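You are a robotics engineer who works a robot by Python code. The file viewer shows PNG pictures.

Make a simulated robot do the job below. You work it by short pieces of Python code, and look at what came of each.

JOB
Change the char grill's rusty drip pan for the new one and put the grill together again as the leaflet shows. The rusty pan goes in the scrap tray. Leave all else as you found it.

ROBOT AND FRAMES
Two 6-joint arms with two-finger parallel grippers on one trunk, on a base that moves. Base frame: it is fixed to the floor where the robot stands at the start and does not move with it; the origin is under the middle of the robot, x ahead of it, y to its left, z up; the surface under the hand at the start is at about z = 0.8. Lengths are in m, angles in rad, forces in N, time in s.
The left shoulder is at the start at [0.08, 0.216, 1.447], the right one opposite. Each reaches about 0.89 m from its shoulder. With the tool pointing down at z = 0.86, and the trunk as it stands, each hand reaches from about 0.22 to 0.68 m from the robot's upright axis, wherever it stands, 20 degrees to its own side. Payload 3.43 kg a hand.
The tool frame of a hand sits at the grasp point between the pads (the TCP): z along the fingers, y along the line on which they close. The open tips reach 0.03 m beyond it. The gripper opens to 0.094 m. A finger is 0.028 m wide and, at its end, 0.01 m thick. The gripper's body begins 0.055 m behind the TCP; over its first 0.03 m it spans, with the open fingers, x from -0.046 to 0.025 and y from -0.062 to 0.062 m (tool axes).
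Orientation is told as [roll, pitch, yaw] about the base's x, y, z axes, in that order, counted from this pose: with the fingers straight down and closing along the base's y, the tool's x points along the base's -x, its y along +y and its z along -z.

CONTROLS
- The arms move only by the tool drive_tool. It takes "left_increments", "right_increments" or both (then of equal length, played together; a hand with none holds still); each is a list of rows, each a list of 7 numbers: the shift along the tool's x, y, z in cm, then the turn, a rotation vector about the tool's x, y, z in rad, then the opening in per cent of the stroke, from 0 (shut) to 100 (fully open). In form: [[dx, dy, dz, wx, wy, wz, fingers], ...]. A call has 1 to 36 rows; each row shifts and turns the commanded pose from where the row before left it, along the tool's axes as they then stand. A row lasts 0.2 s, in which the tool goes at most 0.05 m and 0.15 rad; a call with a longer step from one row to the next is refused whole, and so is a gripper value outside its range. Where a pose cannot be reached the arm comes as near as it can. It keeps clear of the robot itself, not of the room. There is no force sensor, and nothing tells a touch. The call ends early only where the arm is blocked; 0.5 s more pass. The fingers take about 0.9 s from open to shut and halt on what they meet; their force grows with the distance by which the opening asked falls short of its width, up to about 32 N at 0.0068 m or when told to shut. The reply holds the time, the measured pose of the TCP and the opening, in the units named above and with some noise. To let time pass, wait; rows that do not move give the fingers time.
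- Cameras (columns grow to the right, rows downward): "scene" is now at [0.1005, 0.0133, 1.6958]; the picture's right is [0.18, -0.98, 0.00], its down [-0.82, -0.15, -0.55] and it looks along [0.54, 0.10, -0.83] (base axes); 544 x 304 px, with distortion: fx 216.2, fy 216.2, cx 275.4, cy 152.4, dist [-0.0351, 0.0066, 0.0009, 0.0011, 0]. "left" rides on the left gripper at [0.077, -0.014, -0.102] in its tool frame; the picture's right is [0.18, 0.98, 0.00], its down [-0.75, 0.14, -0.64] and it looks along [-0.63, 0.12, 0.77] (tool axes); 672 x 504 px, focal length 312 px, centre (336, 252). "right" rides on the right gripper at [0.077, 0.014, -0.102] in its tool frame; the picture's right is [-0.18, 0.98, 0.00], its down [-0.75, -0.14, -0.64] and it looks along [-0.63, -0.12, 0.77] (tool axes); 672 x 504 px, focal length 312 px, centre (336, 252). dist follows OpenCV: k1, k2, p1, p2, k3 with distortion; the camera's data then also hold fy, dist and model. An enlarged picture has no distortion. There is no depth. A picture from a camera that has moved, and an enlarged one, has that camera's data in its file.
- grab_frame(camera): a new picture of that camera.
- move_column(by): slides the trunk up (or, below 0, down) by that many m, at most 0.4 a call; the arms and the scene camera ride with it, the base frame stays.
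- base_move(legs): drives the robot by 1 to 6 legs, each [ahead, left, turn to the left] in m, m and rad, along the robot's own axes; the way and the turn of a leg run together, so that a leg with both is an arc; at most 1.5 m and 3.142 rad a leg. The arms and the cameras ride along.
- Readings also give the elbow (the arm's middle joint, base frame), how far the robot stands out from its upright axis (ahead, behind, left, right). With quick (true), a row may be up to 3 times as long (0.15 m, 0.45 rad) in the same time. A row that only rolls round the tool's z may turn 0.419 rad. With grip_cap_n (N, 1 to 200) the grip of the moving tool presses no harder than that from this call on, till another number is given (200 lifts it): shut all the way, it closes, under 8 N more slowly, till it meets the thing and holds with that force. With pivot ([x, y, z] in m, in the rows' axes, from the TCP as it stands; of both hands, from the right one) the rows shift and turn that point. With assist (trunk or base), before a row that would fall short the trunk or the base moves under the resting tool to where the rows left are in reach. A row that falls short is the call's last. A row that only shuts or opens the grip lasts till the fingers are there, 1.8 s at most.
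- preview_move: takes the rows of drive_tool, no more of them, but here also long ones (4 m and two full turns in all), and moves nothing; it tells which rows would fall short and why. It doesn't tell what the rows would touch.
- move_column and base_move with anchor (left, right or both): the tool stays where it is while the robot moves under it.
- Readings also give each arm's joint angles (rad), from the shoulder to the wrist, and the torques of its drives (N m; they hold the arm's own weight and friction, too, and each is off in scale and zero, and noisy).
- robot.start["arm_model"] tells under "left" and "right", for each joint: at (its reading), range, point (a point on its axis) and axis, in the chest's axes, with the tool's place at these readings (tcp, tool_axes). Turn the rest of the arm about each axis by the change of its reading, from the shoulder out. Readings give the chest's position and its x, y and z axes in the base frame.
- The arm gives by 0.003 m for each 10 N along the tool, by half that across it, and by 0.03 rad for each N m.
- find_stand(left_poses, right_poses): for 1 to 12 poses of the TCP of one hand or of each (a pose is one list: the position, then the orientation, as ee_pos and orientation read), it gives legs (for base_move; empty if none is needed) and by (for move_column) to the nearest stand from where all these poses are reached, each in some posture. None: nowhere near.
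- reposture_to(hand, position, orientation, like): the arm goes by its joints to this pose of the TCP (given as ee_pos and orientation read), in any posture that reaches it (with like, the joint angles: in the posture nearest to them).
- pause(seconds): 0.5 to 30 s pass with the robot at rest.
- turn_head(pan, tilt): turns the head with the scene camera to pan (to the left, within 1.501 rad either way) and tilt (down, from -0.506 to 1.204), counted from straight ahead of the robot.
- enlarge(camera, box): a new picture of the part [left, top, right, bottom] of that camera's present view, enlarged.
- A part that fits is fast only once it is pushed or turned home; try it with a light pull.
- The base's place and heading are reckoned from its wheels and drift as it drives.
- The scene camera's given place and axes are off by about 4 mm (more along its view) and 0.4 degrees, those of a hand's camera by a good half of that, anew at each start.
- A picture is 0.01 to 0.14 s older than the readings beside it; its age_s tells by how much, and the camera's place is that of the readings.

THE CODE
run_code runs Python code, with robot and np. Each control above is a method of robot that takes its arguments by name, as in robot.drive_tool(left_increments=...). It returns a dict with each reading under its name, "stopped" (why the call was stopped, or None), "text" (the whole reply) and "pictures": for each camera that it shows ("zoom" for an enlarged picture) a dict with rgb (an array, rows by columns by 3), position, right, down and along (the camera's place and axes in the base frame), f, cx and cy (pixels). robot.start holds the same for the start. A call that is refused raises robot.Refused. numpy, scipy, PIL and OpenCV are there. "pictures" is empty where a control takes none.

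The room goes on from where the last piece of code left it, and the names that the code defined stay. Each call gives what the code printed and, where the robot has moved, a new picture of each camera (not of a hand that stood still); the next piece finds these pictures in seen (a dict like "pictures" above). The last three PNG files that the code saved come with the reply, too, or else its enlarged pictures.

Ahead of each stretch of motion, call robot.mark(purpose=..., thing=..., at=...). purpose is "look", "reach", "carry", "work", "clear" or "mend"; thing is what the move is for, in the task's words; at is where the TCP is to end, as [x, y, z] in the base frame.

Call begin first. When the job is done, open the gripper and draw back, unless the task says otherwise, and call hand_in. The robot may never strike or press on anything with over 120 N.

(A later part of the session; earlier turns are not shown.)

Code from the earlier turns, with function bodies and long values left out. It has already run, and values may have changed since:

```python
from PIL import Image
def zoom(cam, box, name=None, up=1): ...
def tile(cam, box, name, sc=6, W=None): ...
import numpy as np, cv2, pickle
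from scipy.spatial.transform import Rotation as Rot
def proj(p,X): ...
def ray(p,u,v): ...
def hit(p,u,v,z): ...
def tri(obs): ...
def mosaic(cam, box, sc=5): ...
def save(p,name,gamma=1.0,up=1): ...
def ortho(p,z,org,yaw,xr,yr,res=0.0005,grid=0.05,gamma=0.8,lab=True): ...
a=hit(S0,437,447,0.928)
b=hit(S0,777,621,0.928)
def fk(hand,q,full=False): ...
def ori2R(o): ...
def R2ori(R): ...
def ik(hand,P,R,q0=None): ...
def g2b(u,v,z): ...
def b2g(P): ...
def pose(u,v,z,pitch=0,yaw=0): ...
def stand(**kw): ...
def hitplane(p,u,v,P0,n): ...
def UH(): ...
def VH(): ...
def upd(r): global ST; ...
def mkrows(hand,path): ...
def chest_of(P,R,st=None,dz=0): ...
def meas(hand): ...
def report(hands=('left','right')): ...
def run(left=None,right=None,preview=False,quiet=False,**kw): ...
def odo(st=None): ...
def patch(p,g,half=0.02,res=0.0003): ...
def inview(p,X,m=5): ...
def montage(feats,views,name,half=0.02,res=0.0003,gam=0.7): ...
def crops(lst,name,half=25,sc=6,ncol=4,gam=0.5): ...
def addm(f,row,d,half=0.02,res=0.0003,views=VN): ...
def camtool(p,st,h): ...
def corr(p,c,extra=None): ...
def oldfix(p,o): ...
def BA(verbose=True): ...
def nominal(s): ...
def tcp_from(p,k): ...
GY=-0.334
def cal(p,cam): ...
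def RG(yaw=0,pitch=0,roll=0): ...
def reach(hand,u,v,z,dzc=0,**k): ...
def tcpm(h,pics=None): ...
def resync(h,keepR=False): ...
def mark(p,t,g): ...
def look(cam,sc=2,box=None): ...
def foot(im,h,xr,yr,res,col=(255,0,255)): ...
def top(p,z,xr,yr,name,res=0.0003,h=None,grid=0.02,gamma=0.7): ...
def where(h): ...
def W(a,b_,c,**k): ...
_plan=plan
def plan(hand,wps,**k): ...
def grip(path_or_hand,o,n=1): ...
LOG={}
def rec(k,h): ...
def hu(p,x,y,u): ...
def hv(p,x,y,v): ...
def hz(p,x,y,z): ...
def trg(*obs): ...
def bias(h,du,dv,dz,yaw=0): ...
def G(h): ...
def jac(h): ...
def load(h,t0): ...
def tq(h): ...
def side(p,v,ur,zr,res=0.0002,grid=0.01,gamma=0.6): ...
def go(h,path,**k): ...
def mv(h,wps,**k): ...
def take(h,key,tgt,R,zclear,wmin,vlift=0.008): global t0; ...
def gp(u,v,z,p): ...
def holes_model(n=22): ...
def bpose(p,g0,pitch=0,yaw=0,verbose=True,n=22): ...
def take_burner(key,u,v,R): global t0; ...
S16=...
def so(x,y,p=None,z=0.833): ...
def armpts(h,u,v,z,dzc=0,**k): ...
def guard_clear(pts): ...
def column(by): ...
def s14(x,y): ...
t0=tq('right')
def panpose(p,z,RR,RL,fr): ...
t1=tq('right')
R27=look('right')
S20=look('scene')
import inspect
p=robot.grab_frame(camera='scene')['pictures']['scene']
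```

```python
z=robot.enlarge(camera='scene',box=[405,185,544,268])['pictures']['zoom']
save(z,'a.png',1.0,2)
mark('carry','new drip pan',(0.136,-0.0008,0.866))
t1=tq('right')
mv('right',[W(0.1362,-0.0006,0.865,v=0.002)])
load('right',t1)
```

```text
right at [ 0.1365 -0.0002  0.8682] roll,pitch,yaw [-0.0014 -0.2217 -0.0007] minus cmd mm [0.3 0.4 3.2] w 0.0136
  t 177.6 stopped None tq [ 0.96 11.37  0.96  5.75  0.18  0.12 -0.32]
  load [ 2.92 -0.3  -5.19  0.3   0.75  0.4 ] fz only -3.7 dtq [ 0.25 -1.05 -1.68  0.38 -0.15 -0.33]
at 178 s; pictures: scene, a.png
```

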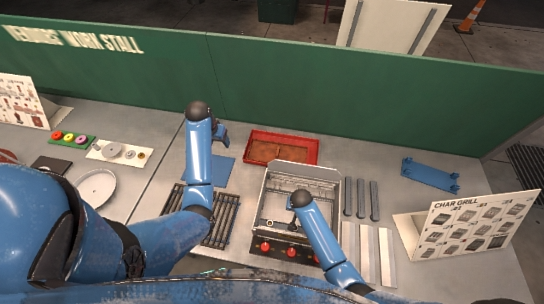

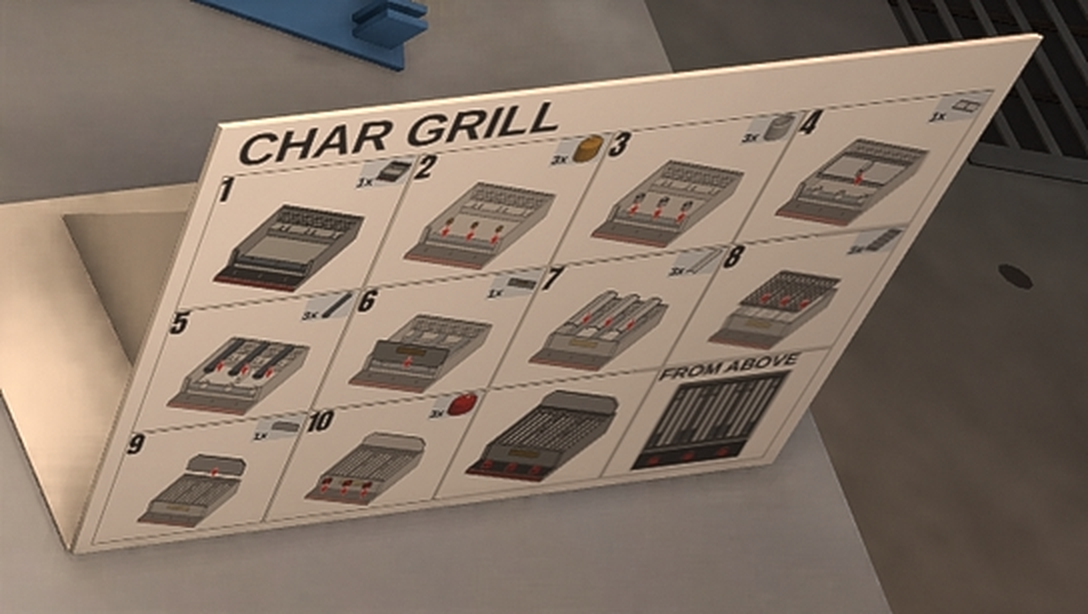

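```python
pn=look('right'); po=LOG['pan_in']['pic']
save(pn,'a.png',0.8); save(po,'b.png',0.7)
print(pn['position'],po['position'], b2g(np.array(pn['position'])), b2g(np.array(po['position'])))
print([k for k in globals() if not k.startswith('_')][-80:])
```

```text
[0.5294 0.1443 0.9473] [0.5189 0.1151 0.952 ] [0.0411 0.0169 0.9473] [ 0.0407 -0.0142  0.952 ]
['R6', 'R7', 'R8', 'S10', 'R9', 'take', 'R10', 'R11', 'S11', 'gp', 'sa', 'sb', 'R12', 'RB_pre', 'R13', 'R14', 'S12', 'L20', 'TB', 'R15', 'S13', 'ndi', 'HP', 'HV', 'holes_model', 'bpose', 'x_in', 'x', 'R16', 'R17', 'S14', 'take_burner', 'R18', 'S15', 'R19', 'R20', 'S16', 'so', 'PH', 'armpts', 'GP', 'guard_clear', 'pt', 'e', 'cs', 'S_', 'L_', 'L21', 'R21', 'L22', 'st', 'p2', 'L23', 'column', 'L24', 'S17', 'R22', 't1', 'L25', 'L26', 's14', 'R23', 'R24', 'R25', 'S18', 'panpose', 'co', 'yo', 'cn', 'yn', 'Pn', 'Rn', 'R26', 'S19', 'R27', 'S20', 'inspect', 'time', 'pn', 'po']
at 178 s; pictures: a.png, b.png
```

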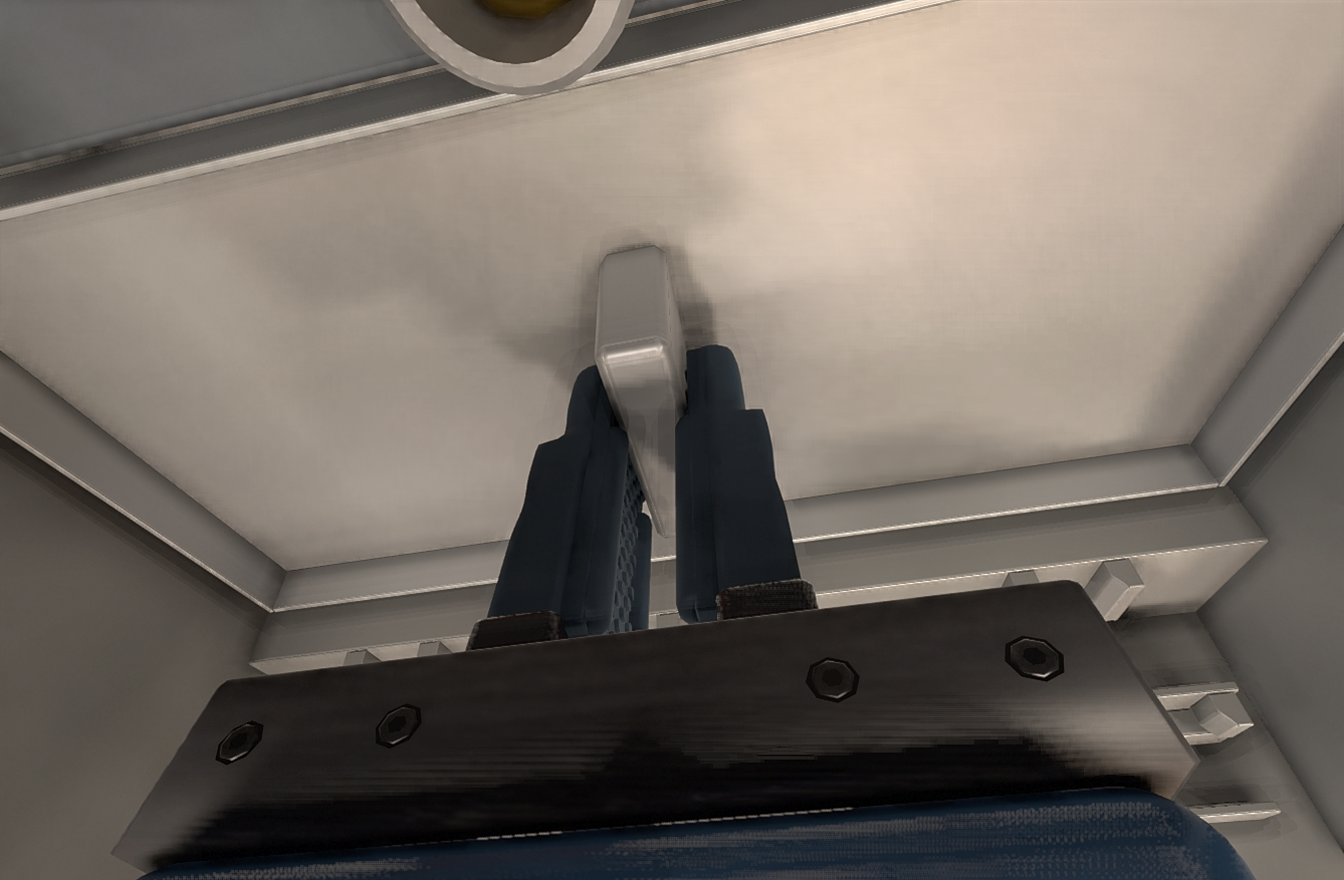

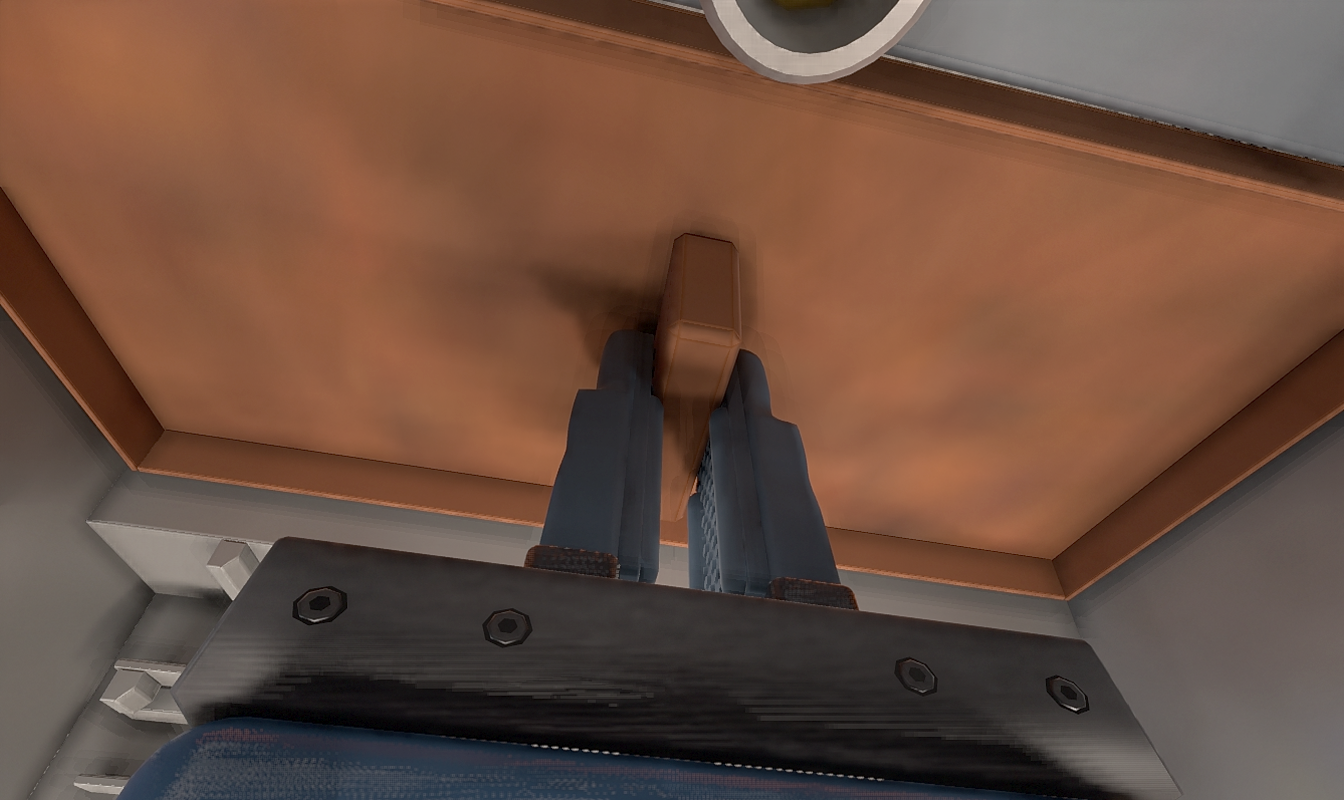

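```python
def show(p,step=1):
    for P,R,o in p[::step]:
        e=Rot.from_matrix(R@RG().T).as_rotvec()
        print(np.round(b2g(P),4),np.round([e@UH(),e@VH(),e[2]],3),round(o))
for n in ['R19','R20']:
    print(n); show(globals()[n])
import re
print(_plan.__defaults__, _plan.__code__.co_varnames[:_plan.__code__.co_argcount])
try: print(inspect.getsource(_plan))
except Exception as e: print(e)
a=top(pn,0.848,(0.06,0.22),(-0.16,0.16),None,res=0.0004); b=top(po,0.848,(0.06,0.22),(-0.16,0.16),None,res=0.0004)
from PIL import Image
im=Image.new('RGB',(a.width,a.height*2)); im.paste(a,(0,0)); im.paste(b,(0,a.height)); im.save('a.png')
```

```text
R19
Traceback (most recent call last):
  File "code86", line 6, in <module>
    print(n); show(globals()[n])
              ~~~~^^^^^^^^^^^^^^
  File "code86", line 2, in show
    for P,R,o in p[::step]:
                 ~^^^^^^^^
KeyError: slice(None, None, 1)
at 178 s; pictures: none, as the robot has not moved
```

```python
a=top(pn,0.848,(0.06,0.22),(-0.16,0.16),None,res=0.0004); b=top(po,0.848,(0.06,0.22),(-0.16,0.16),None,res=0.0004)
from PIL import Image
im=Image.new('RGB',(a.width,a.height*2)); im.paste(a,(0,0)); im.paste(b,(0,a.height)); im.save('a.png')
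for k in ['burnR_in','burnM_in','burnL_in','burnR_out','burnM_out','burnL_out','tentR_in','tentM_in','tentL_in','tentR_out','tentM_out','tentL_out']:
    L=LOG[k]; e=Rot.from_matrix(L['R']@RG().T).as_rotvec(); ec=Rot.from_matrix(L['cmdR']@RG().T).as_rotvec()
    print(k,np.round(L['g'],4),np.round(L['cmd'],4),np.round([e@UH(),e@VH(),e[2]],4),np.round([ec@UH(),ec@VH(),ec[2]],4),L['w'])
```

```text
burnR_in [ 0.1183 -0.1012  0.8966] [ 0.119  -0.1012  0.8955] [-0.     -0.0055 -0.0028] [-0.001 -0.002 -0.005] 0.0298
burnM_in [0.1182 0.     0.8962] [ 0.119  -0.      0.8958] [ 0.001  -0.0014  0.0003] [-0.001  0.    -0.003] 0.0297
burnL_in [0.1175 0.1017 0.8954] [0.1203 0.1017 0.8958] [ 0.0011  0.0017 -0.0003] [-0.001  0.    -0.003] 0.03
burnR_out [ 0.244  -0.3399  0.8389] [ 0.245  -0.34    0.8375] [-0.0034  0.0678  0.0049] [ 0.0001  0.067  -0.002 ] 0.0437
burnM_out [ 0.244  -0.2787  0.8384] [ 0.245  -0.28    0.8372] [ 0.001   0.0009 -0.0009] [ 0.     0.    -0.002] 0.0438
burnL_out [ 0.2444 -0.2224  0.8394] [ 0.245  -0.224   0.8372] [-0.0034 -0.0023  0.0003] [ 0.     0.    -0.002] 0.0436
tentR_in [ 0.1291 -0.1016  0.9223] [ 0.13   -0.1017  0.9232] [ 0.0028  0.0018 -0.0019] [ 0.    -0.001  0.001] 0.0557
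tentM_in [ 0.1304 -0.0007  0.923 ] [ 0.1312 -0.0005  0.9228] [-0.0004 -0.0008  0.0032] [-0.001 -0.002 -0.003] 0.0557
tentL_in [0.1294 0.1025 0.9229] [0.1315 0.1025 0.9228] [ 0.0002  0.0001 -0.0036] [-0.    -0.002 -0.004] 0.0557
tentR_out [ 0.0236 -0.3808  0.8312] [ 0.0244 -0.3813  0.8302] [ 0.002   0.0024 -0.0031] [ 0.     0.    -0.002] 0.0557
tentM_out [ 0.0251 -0.303   0.8313] [ 0.025  -0.303   0.8304] [-0.0009  0.0003  0.0033] [-0.002 -0.002 -0.   ] 0.0634
tentL_out [ 0.024  -0.2266  0.8328] [ 0.025  -0.226   0.8312] [-0.0009  0.001   0.0039] [-0.001 -0.002 -0.002] 0.0637
at 178 s; pictures: a.png
```

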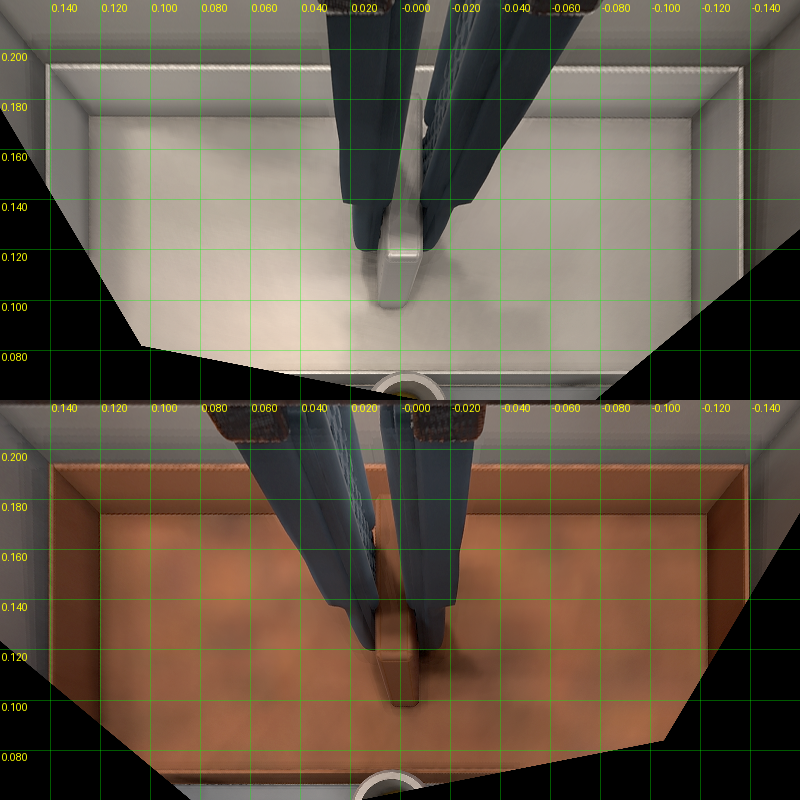

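```python
mark('clear','new drip pan',(0.136,-0.0006,0.97))
go('right',grip('right',33,2))
g=G('right')
p=plan('right',[W(g[0],g[1],0.93,v=0.025,b=0.02),W(0.134,-0.005,0.995,R=RG(0,-0.10),o=46,b=0.03),W(0.135,-0.228,0.995,R=RG(-0.003,0),b=0.04),W(0.245,-0.2235,0.905,b=0.025),W(0.245,-0.2235,0.868,v=0.02)])
show(p)
go('right',p,preview=True)
```

```text
right at [0.1367 0.0004 0.8659] roll,pitch,yaw [-0.0023 -0.2219 -0.001 ] minus cmd mm [0.5 1.  0.9] w 0.0305
  t 178.4 stopped None tq [ 0.78 10.67  0.67  5.38 -0.08  0.09 -0.08]
[ 0.1362 -0.0006  0.8824] [ 0.    -0.222  0.003] 33
[ 0.1362 -0.0006  0.9061] [ 0.    -0.222  0.003] 33
[ 0.136  -0.0009  0.9298] [ 0.    -0.222  0.003] 33
[ 0.1351 -0.0027  0.9614] [ 0.    -0.163  0.002] 46
[ 0.1342 -0.0172  0.9912] [ 0.    -0.096 -0.   ] 46
[ 0.1342 -0.0562  0.995 ] [ 0.    -0.077 -0.001] 46
[ 0.1344 -0.0988  0.995 ] [ 0.    -0.058 -0.001] 46
[ 0.1346 -0.1415  0.995 ] [ 0.    -0.039 -0.002] 46
[ 0.1348 -0.1841  0.995 ] [ 0.    -0.02  -0.002] 46
[ 0.1422 -0.217   0.9891] [-0.    -0.001 -0.003] 46
[ 0.1669 -0.2267  0.9689] [ 0.     0.    -0.003] 46
[ 0.1999 -0.2253  0.9419] [ 0.     0.    -0.003] 46
[ 0.23   -0.2241  0.9173] [ 0.     0.    -0.003] 46
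[ 0.243  -0.2236  0.8995] [ 0.     0.    -0.003] 46
[ 0.245  -0.2235  0.8815] [ 0.     0.    -0.003] 46
[ 0.245  -0.2235  0.868 ] [ 0.     0.    -0.003] 46
16 rows: every row is in reach
at 178 s; pictures: scene, right
```

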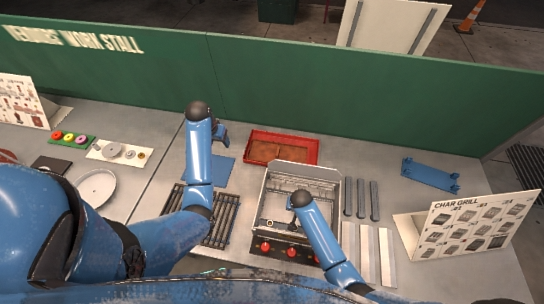

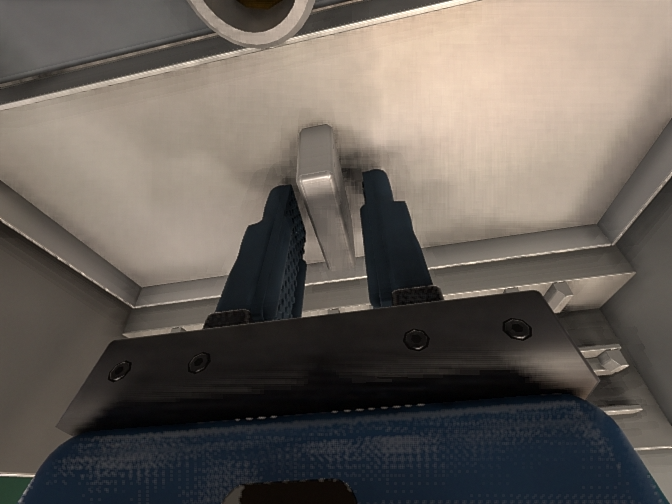

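```python
mark('reach','left burner',(0.245,-0.2235,0.839))
go('right',p)
R28=look('right'); x=bpose(R28,(0.1812,-0.2227,0.828))
top(R28,0.828,(0.15,0.36),(-0.37,-0.15),'a.png',res=0.0003,h='right')
S21=look('scene'); save(S21,'b.png',0.8)
```

```text
right at [ 0.2449 -0.2234  0.8693] roll,pitch,yaw [ 0.0029 -0.0054 -0.0077] minus cmd mm [-0.1  0.1  1.3] w 0.0434
  t 181.9 stopped None tq [ 0.69 15.55  0.65  5.81  0.09 -0.02 -0.06]
  burner [ 0.1819 -0.222   0.828   0.0007 -0.0014 -0.0054] n 44 first pair [ True  True] rms 0.13
at 182 s; pictures: scene, right, a.png, b.png
```

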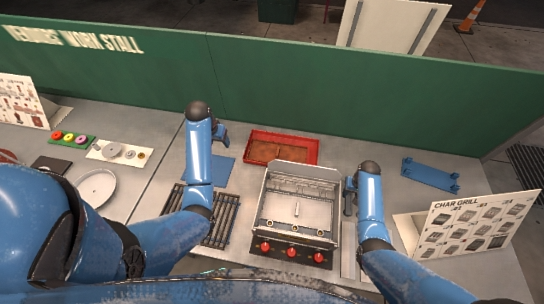

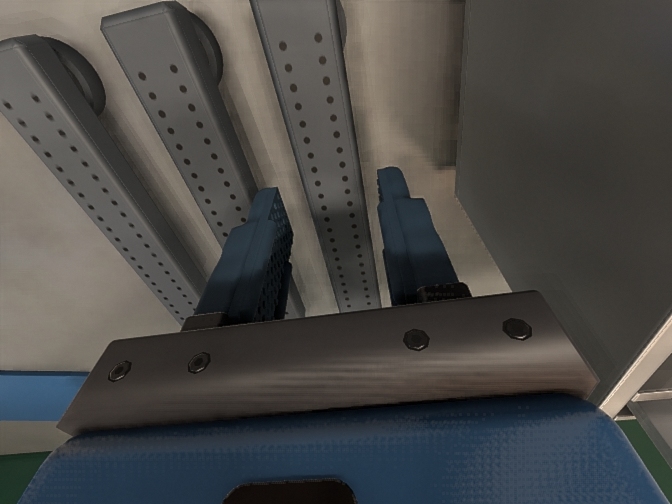

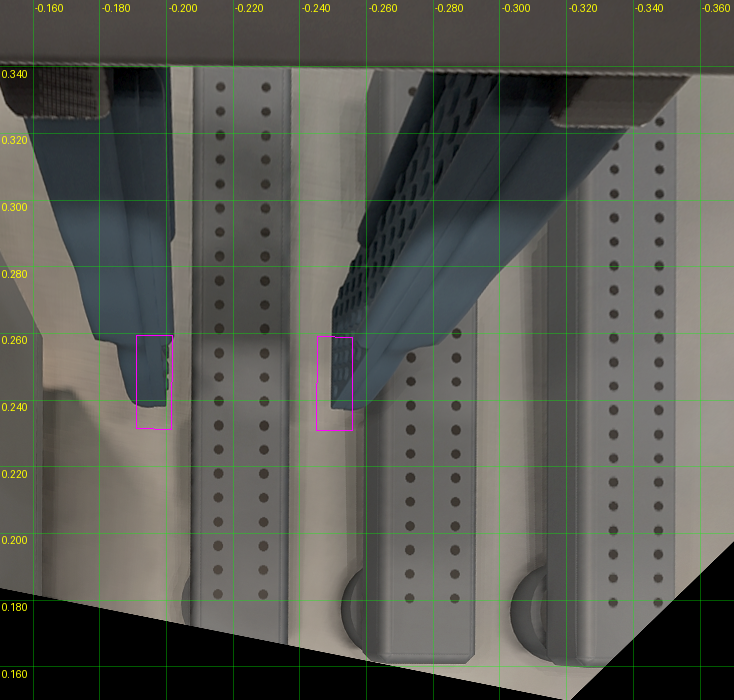

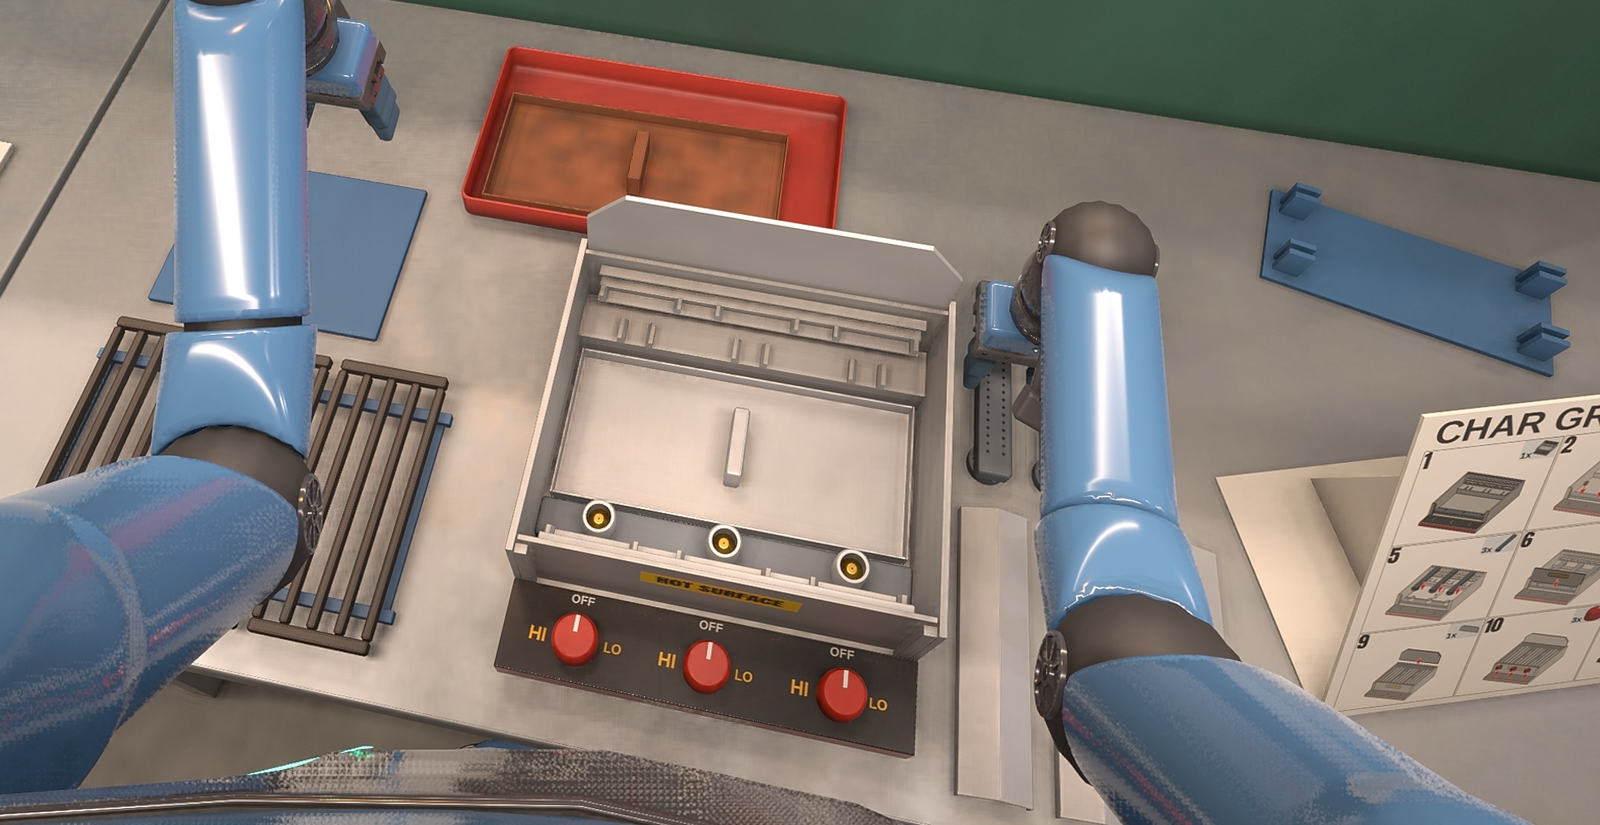

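```python
def pick_burner(u,v,R):
    global t0
    mv('right',[W(u,v,0.838,R=R,v=0.014)]); t0=tq('right')
    go('right',grip('right',0,2))
    return bpose(look('right'),(u-0.064,v,0.828))
x=pick_burner(0.246,-0.2225,RG(-0.002,0.003,-0.001))
def inhand(x,h='right'):
    "burner pose relative to the measured tool"
    P,R=tcpm(h); Pb=g2b(*x[:3]); Rb=Rot.from_euler('xyz',[x[3],x[4],GY+x[5]]).as_matrix()
    return R.T@(Pb-P),R.T@Rb
print(inhand(x)[0])
```

```text
right at [ 0.2463 -0.2221  0.839 ] roll,pitch,yaw [ 0.0015  0.0008 -0.0013] minus cmd mm [0.3 0.4 1. ] w 0.0434
  t 183.0 stopped None tq [ 0.71 15.98  1.06  5.59  0.03 -0.12 -0.05]
right at [ 0.2465 -0.2221  0.8388] roll,pitch,yaw [ 0.0014  0.0008 -0.0012] minus cmd mm [0.5 0.4 0.8] w 0.0298
  t 183.9 stopped None tq [ 0.49 16.88  0.96  5.75  0.01 -0.05  0.01]
  burner [ 0.1818 -0.2211  0.8276  0.0002  0.0013 -0.0032] n 30 first pair [ True  True] rms 0.19
[0.0647 0.0009 0.0113]
at 184 s; pictures: scene, right, 1378_zoom.png, 1379_zoom.png, 1380_zoom.png
```

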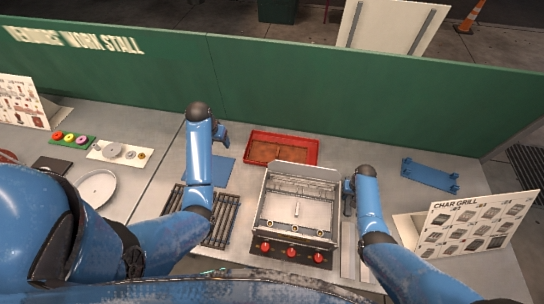

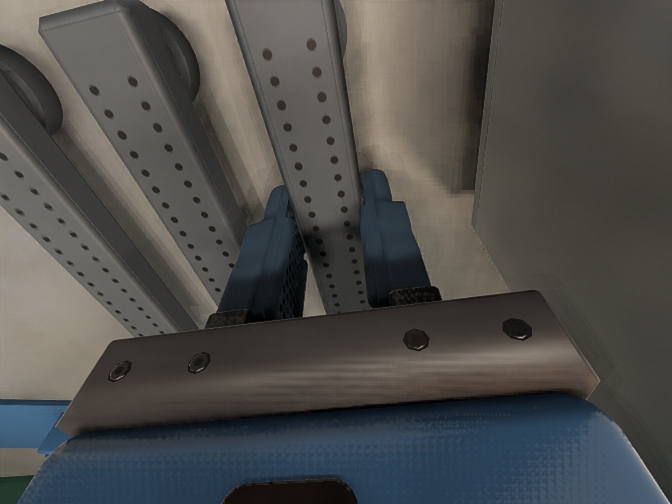

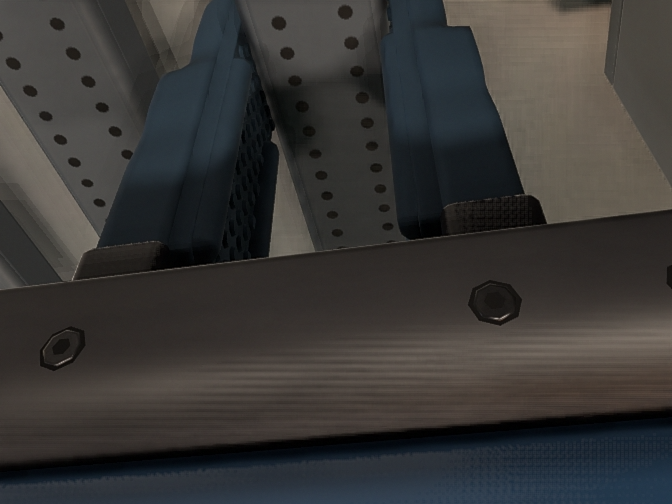

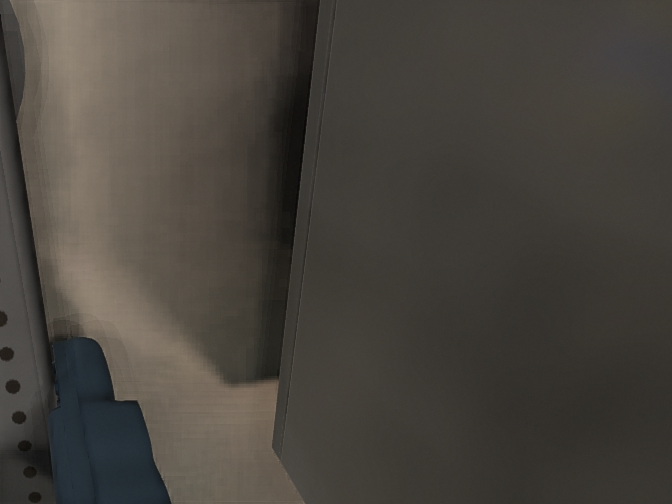

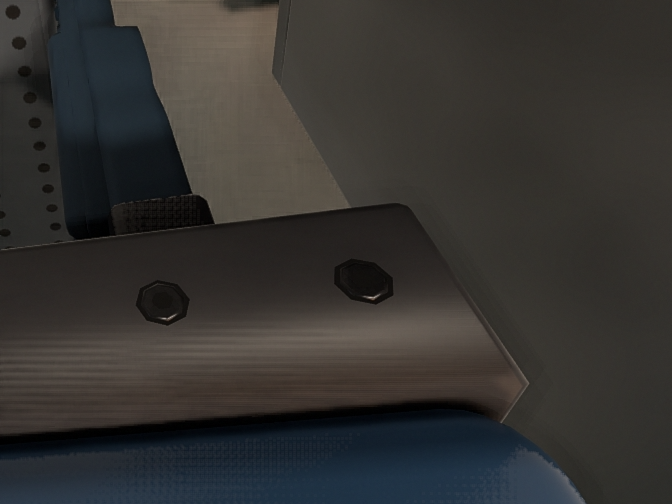

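```python
mark('carry','left burner',(0.1183,0.102,0.896))
def carry_burner(vl,yaw=-0.002):
    g=G('right')
    p=plan('right',[W(g[0],g[1],g[2]+0.008,v=0.005,b=0),W(g[0],g[1],0.89,v=0.025,b=0.025),W(0.128,min(g[1],-0.228),0.997,b=0.03),W(0.121,vl,0.997,R=RG(yaw,0,0),b=0.025),W(0.121,vl,0.958,v=0.02)],acc=0.01)
    return p
p=carry_burner(0.102); show(p); go('right',p,preview=True)
```

```text
[ 0.246  -0.2225  0.8429] [-0.001  0.003 -0.002] 0
[ 0.246  -0.2225  0.8486] [-0.001  0.003 -0.002] 0
[ 0.246  -0.2225  0.8622] [-0.001  0.003 -0.002] 0
[ 0.2437 -0.2226  0.8836] [-0.001  0.003 -0.002] 0
[ 0.2296 -0.2233  0.9049] [-0.001  0.003 -0.002] 0
[ 0.2023 -0.2245  0.9297] [-0.001  0.003 -0.002] 0
[ 0.1699 -0.226   0.959 ] [-0.001  0.003 -0.002] 0
[ 0.1392 -0.225   0.9868] [-0.001  0.003 -0.002] 0
[ 0.1273 -0.1967  0.997 ] [-0.001  0.003 -0.002] 0
[ 0.1264 -0.1528  0.997 ] [-0.001  0.002 -0.002] 0
[ 0.1255 -0.1088  0.997 ] [-0.001  0.002 -0.002] 0
[ 0.1245 -0.0649  0.997 ] [-0.001  0.002 -0.002] 0
[ 0.1236 -0.0209  0.997 ] [-0.     0.001 -0.002] 0
[0.1227 0.023  0.997 ] [-0.     0.001 -0.002] 0
[0.1219 0.0617 0.997 ] [-0.     0.    -0.002] 0
[0.1213 0.09   0.9961] [-0.     0.    -0.002] 0
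[0.121  0.1008 0.986 ] [ 0.     0.    -0.002] 0
[0.121  0.102  0.9686] [ 0.     0.    -0.002] 0
[0.121 0.102 0.958] [ 0.     0.    -0.002] 0
19 rows: every row is in reach
at 184 s; pictures: scene
```

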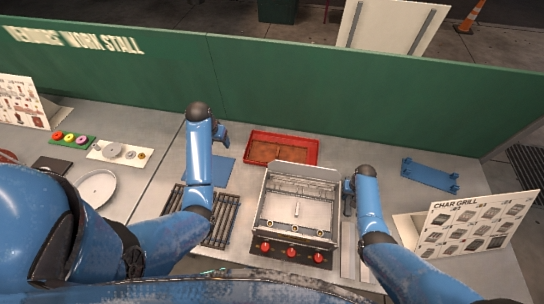

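```python
go('right',p); load('right',t0)
R29=look('right'); x=bpose(R29,(0.0563,0.103,0.947)); print(inhand(x)[0]); save(R29,'a.png',0.8)
S22=look('scene'); save(S22,'b.png',0.8)
```

```text
right at [0.1211 0.102  0.9581] roll,pitch,yaw [ 0.0009 -0.0018 -0.0007] minus cmd mm [0.1 0.  0.1] w 0.0298
  t 188.2 stopped None tq [ 0.89 17.04  1.26  6.52  0.14 -0.03 -0.16]
  load [ 0.06 -0.84  2.61  0.3   0.01  0.11] fz only 2.6 dtq [ 0.18  1.06  0.93  0.11  0.09 -0.11]
  burner [ 0.0564  0.1023  0.9449 -0.0001 -0.0037 -0.003 ] n 34 first pair [ True  True] rms 0.15
[0.0647 0.0002 0.0131]
at 188 s; pictures: scene, right, a.png, b.png
```

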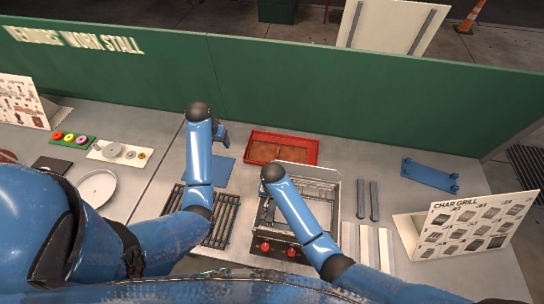

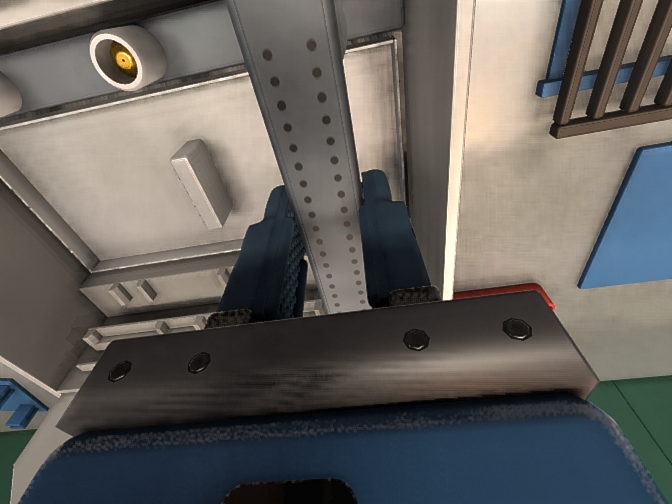

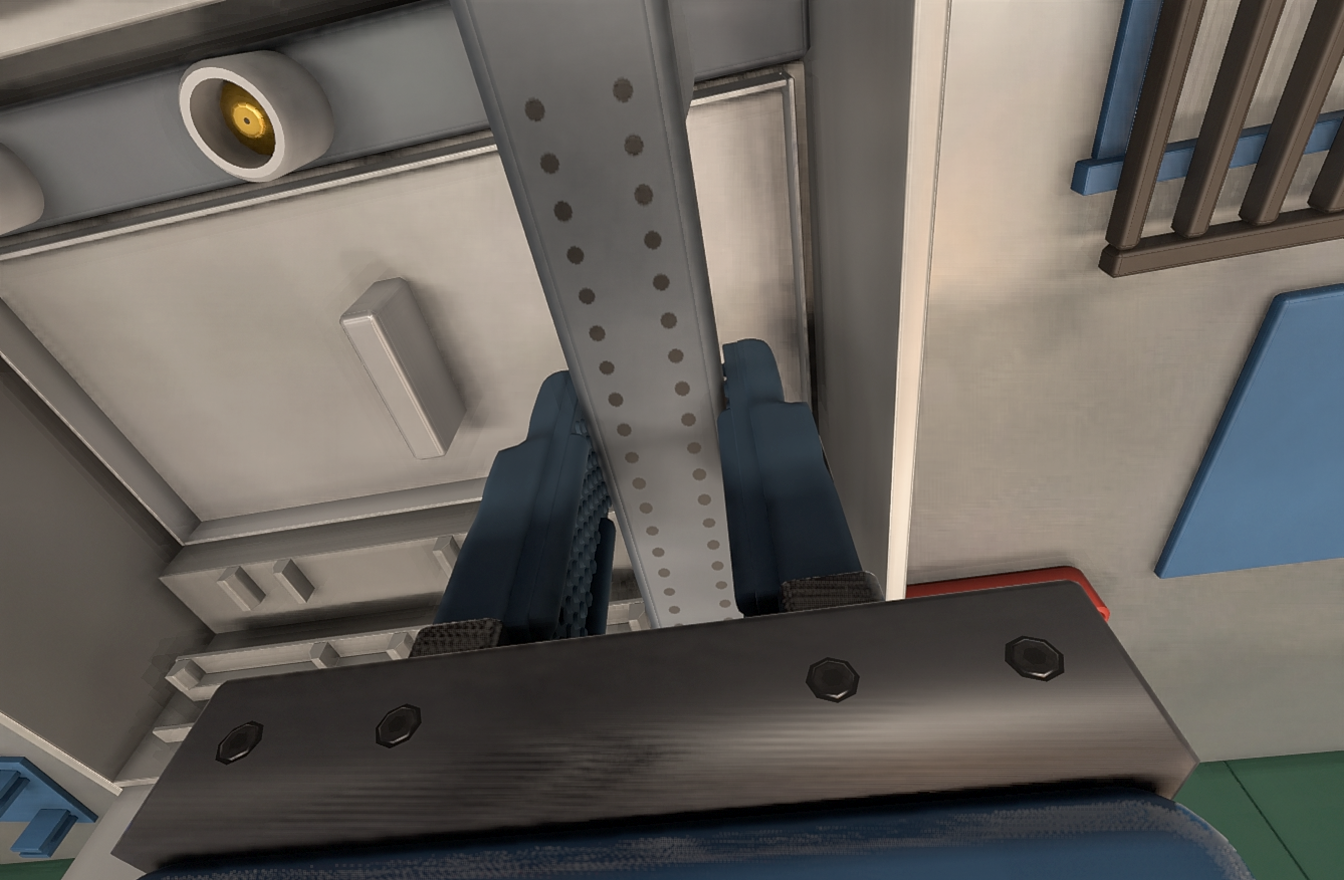

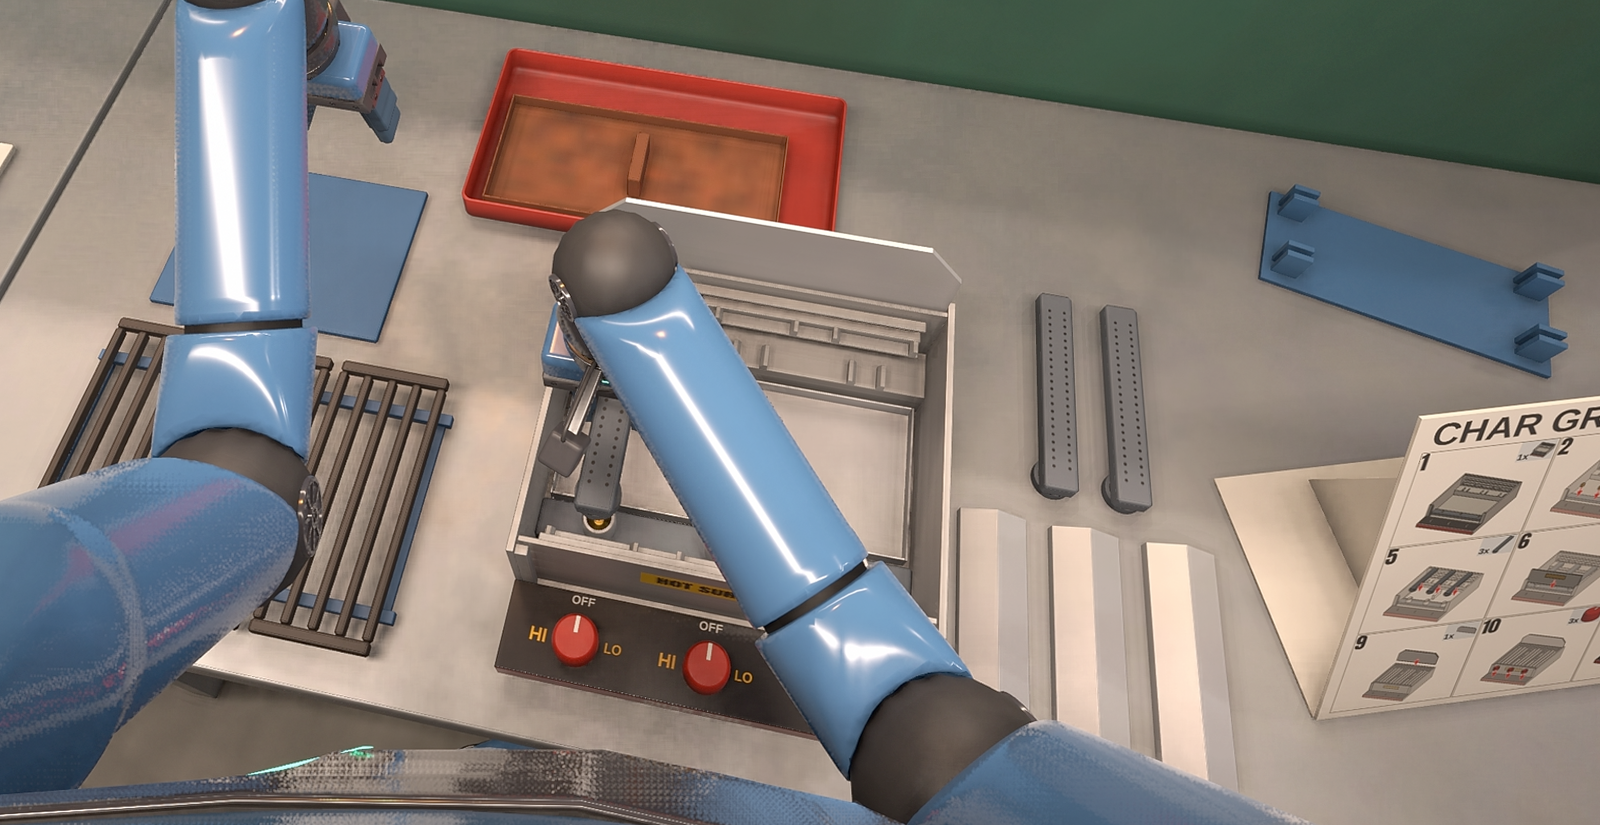

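```python
mv('right',[W(0.121,0.1023,0.926,v=0.014,b=0.004),W(0.1185,0.1023,0.913,v=0.007,b=0.002),W(0.1185,0.1023,0.9095,v=0.004)],acc=0.008,vend=0.003); t1=tq('right'); load('right',t0)
R30=look('right'); x=bpose(R30,(0.0538,0.103,0.898)); print(inhand(x)[0]); save(R30,'a.png',0.7)
s=look('scene',box=[245,195,305,245]); save(s,'b.png',0.8,2)
```

```text
right at [0.1188 0.1034 0.9098] roll,pitch,yaw [ 0.0001 -0.0008 -0.0007] minus cmd mm [0.3 1.1 0.3] w 0.0298
  t 189.6 stopped None tq [ 0.54 16.77  0.91  7.24  0.11 -0.03 -0.08]
  load [-3.48 -2.7   5.45  0.67 -0.73  0.03] fz only 3.0 dtq [-0.17  0.79  1.65  0.08  0.09 -0.03]
  burner [ 0.0535  0.1031  0.8982 -0.0019 -0.0014 -0.0031] n 34 first pair [ True  True] rms 0.2
[ 0.0653 -0.0003  0.0116]
at 190 s; pictures: scene, right, a.png, b.png
```

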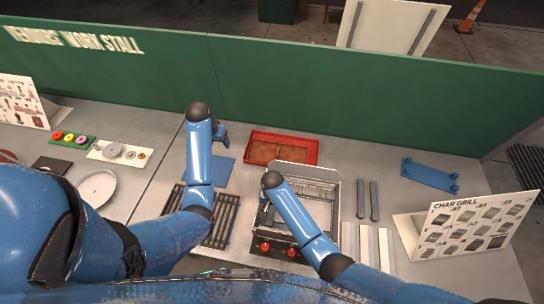

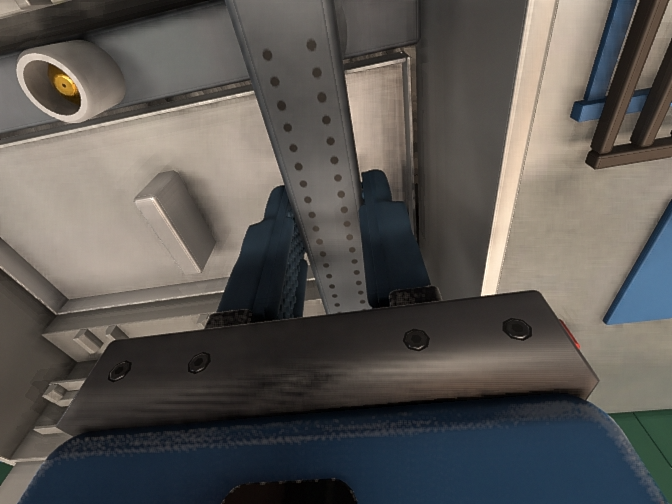

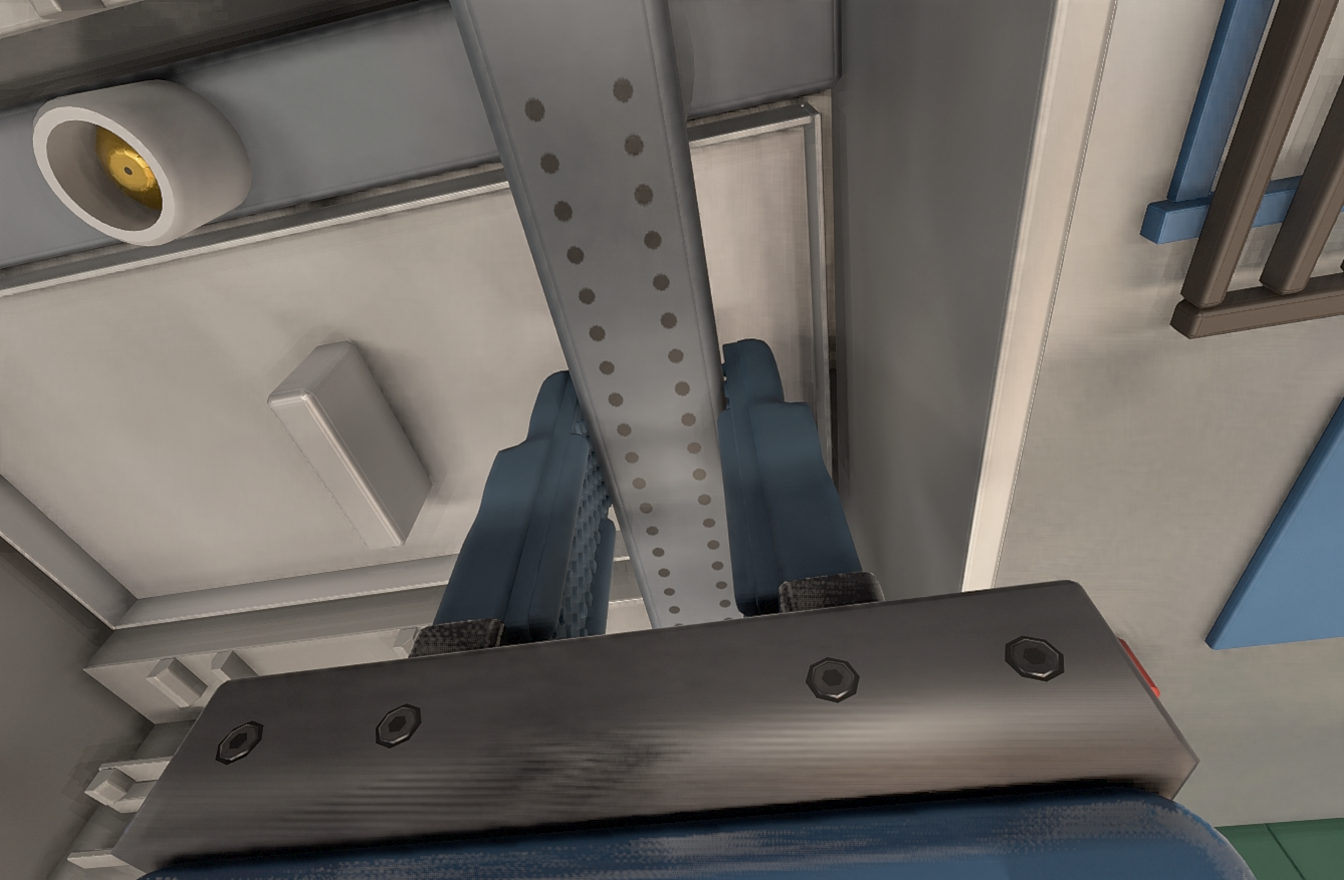

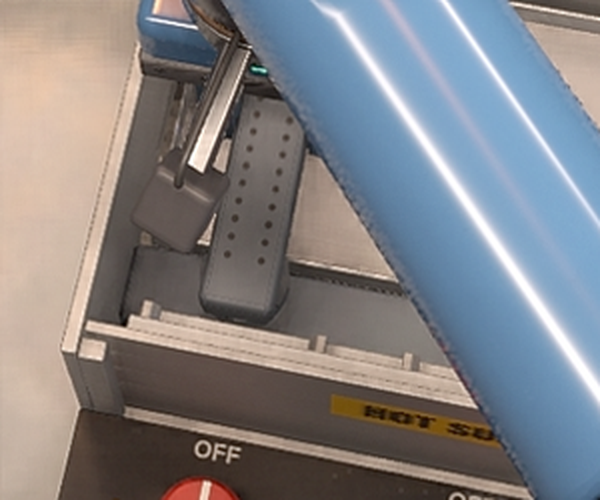

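```python
mv('right',[W(0.1185,0.1021,0.8942,v=0.005)],acc=0.006,vend=0.003); load('right',t1)
R31=look('right'); x=bpose(R31,(0.0538,0.103,0.885)); print(inhand(x)[0])
a=Image.fromarray(R31['rgb']); b=Image.fromarray(LOG['burnL_in']['pic']['rgb'])
save(R31,'a.png',0.7); save(LOG['burnL_in']['pic'],'b.png',0.7)
```

```text
right at [0.1186 0.1012 0.8973] roll,pitch,yaw [ 0.0017  0.0001 -0.0016] minus cmd mm [ 0.1 -0.9  3.1] w 0.0298
  t 190.7 stopped None tq [ 0.55 12.73  0.96  5.31  0.29 -0.08 -0.06]
  load [-3.21 -2.85 -5.24  0.69 -0.5  -0.02] fz only -8.2 dtq [ 0.01 -4.04 -1.93  0.18 -0.05  0.02]
  burner [ 0.0538  0.1018  0.886  -0.0011 -0.0008 -0.0048] n 34 first pair [ True  True] rms 0.16
[0.0648 0.0004 0.0113]
at 191 s; pictures: scene, right, a.png, b.png
```

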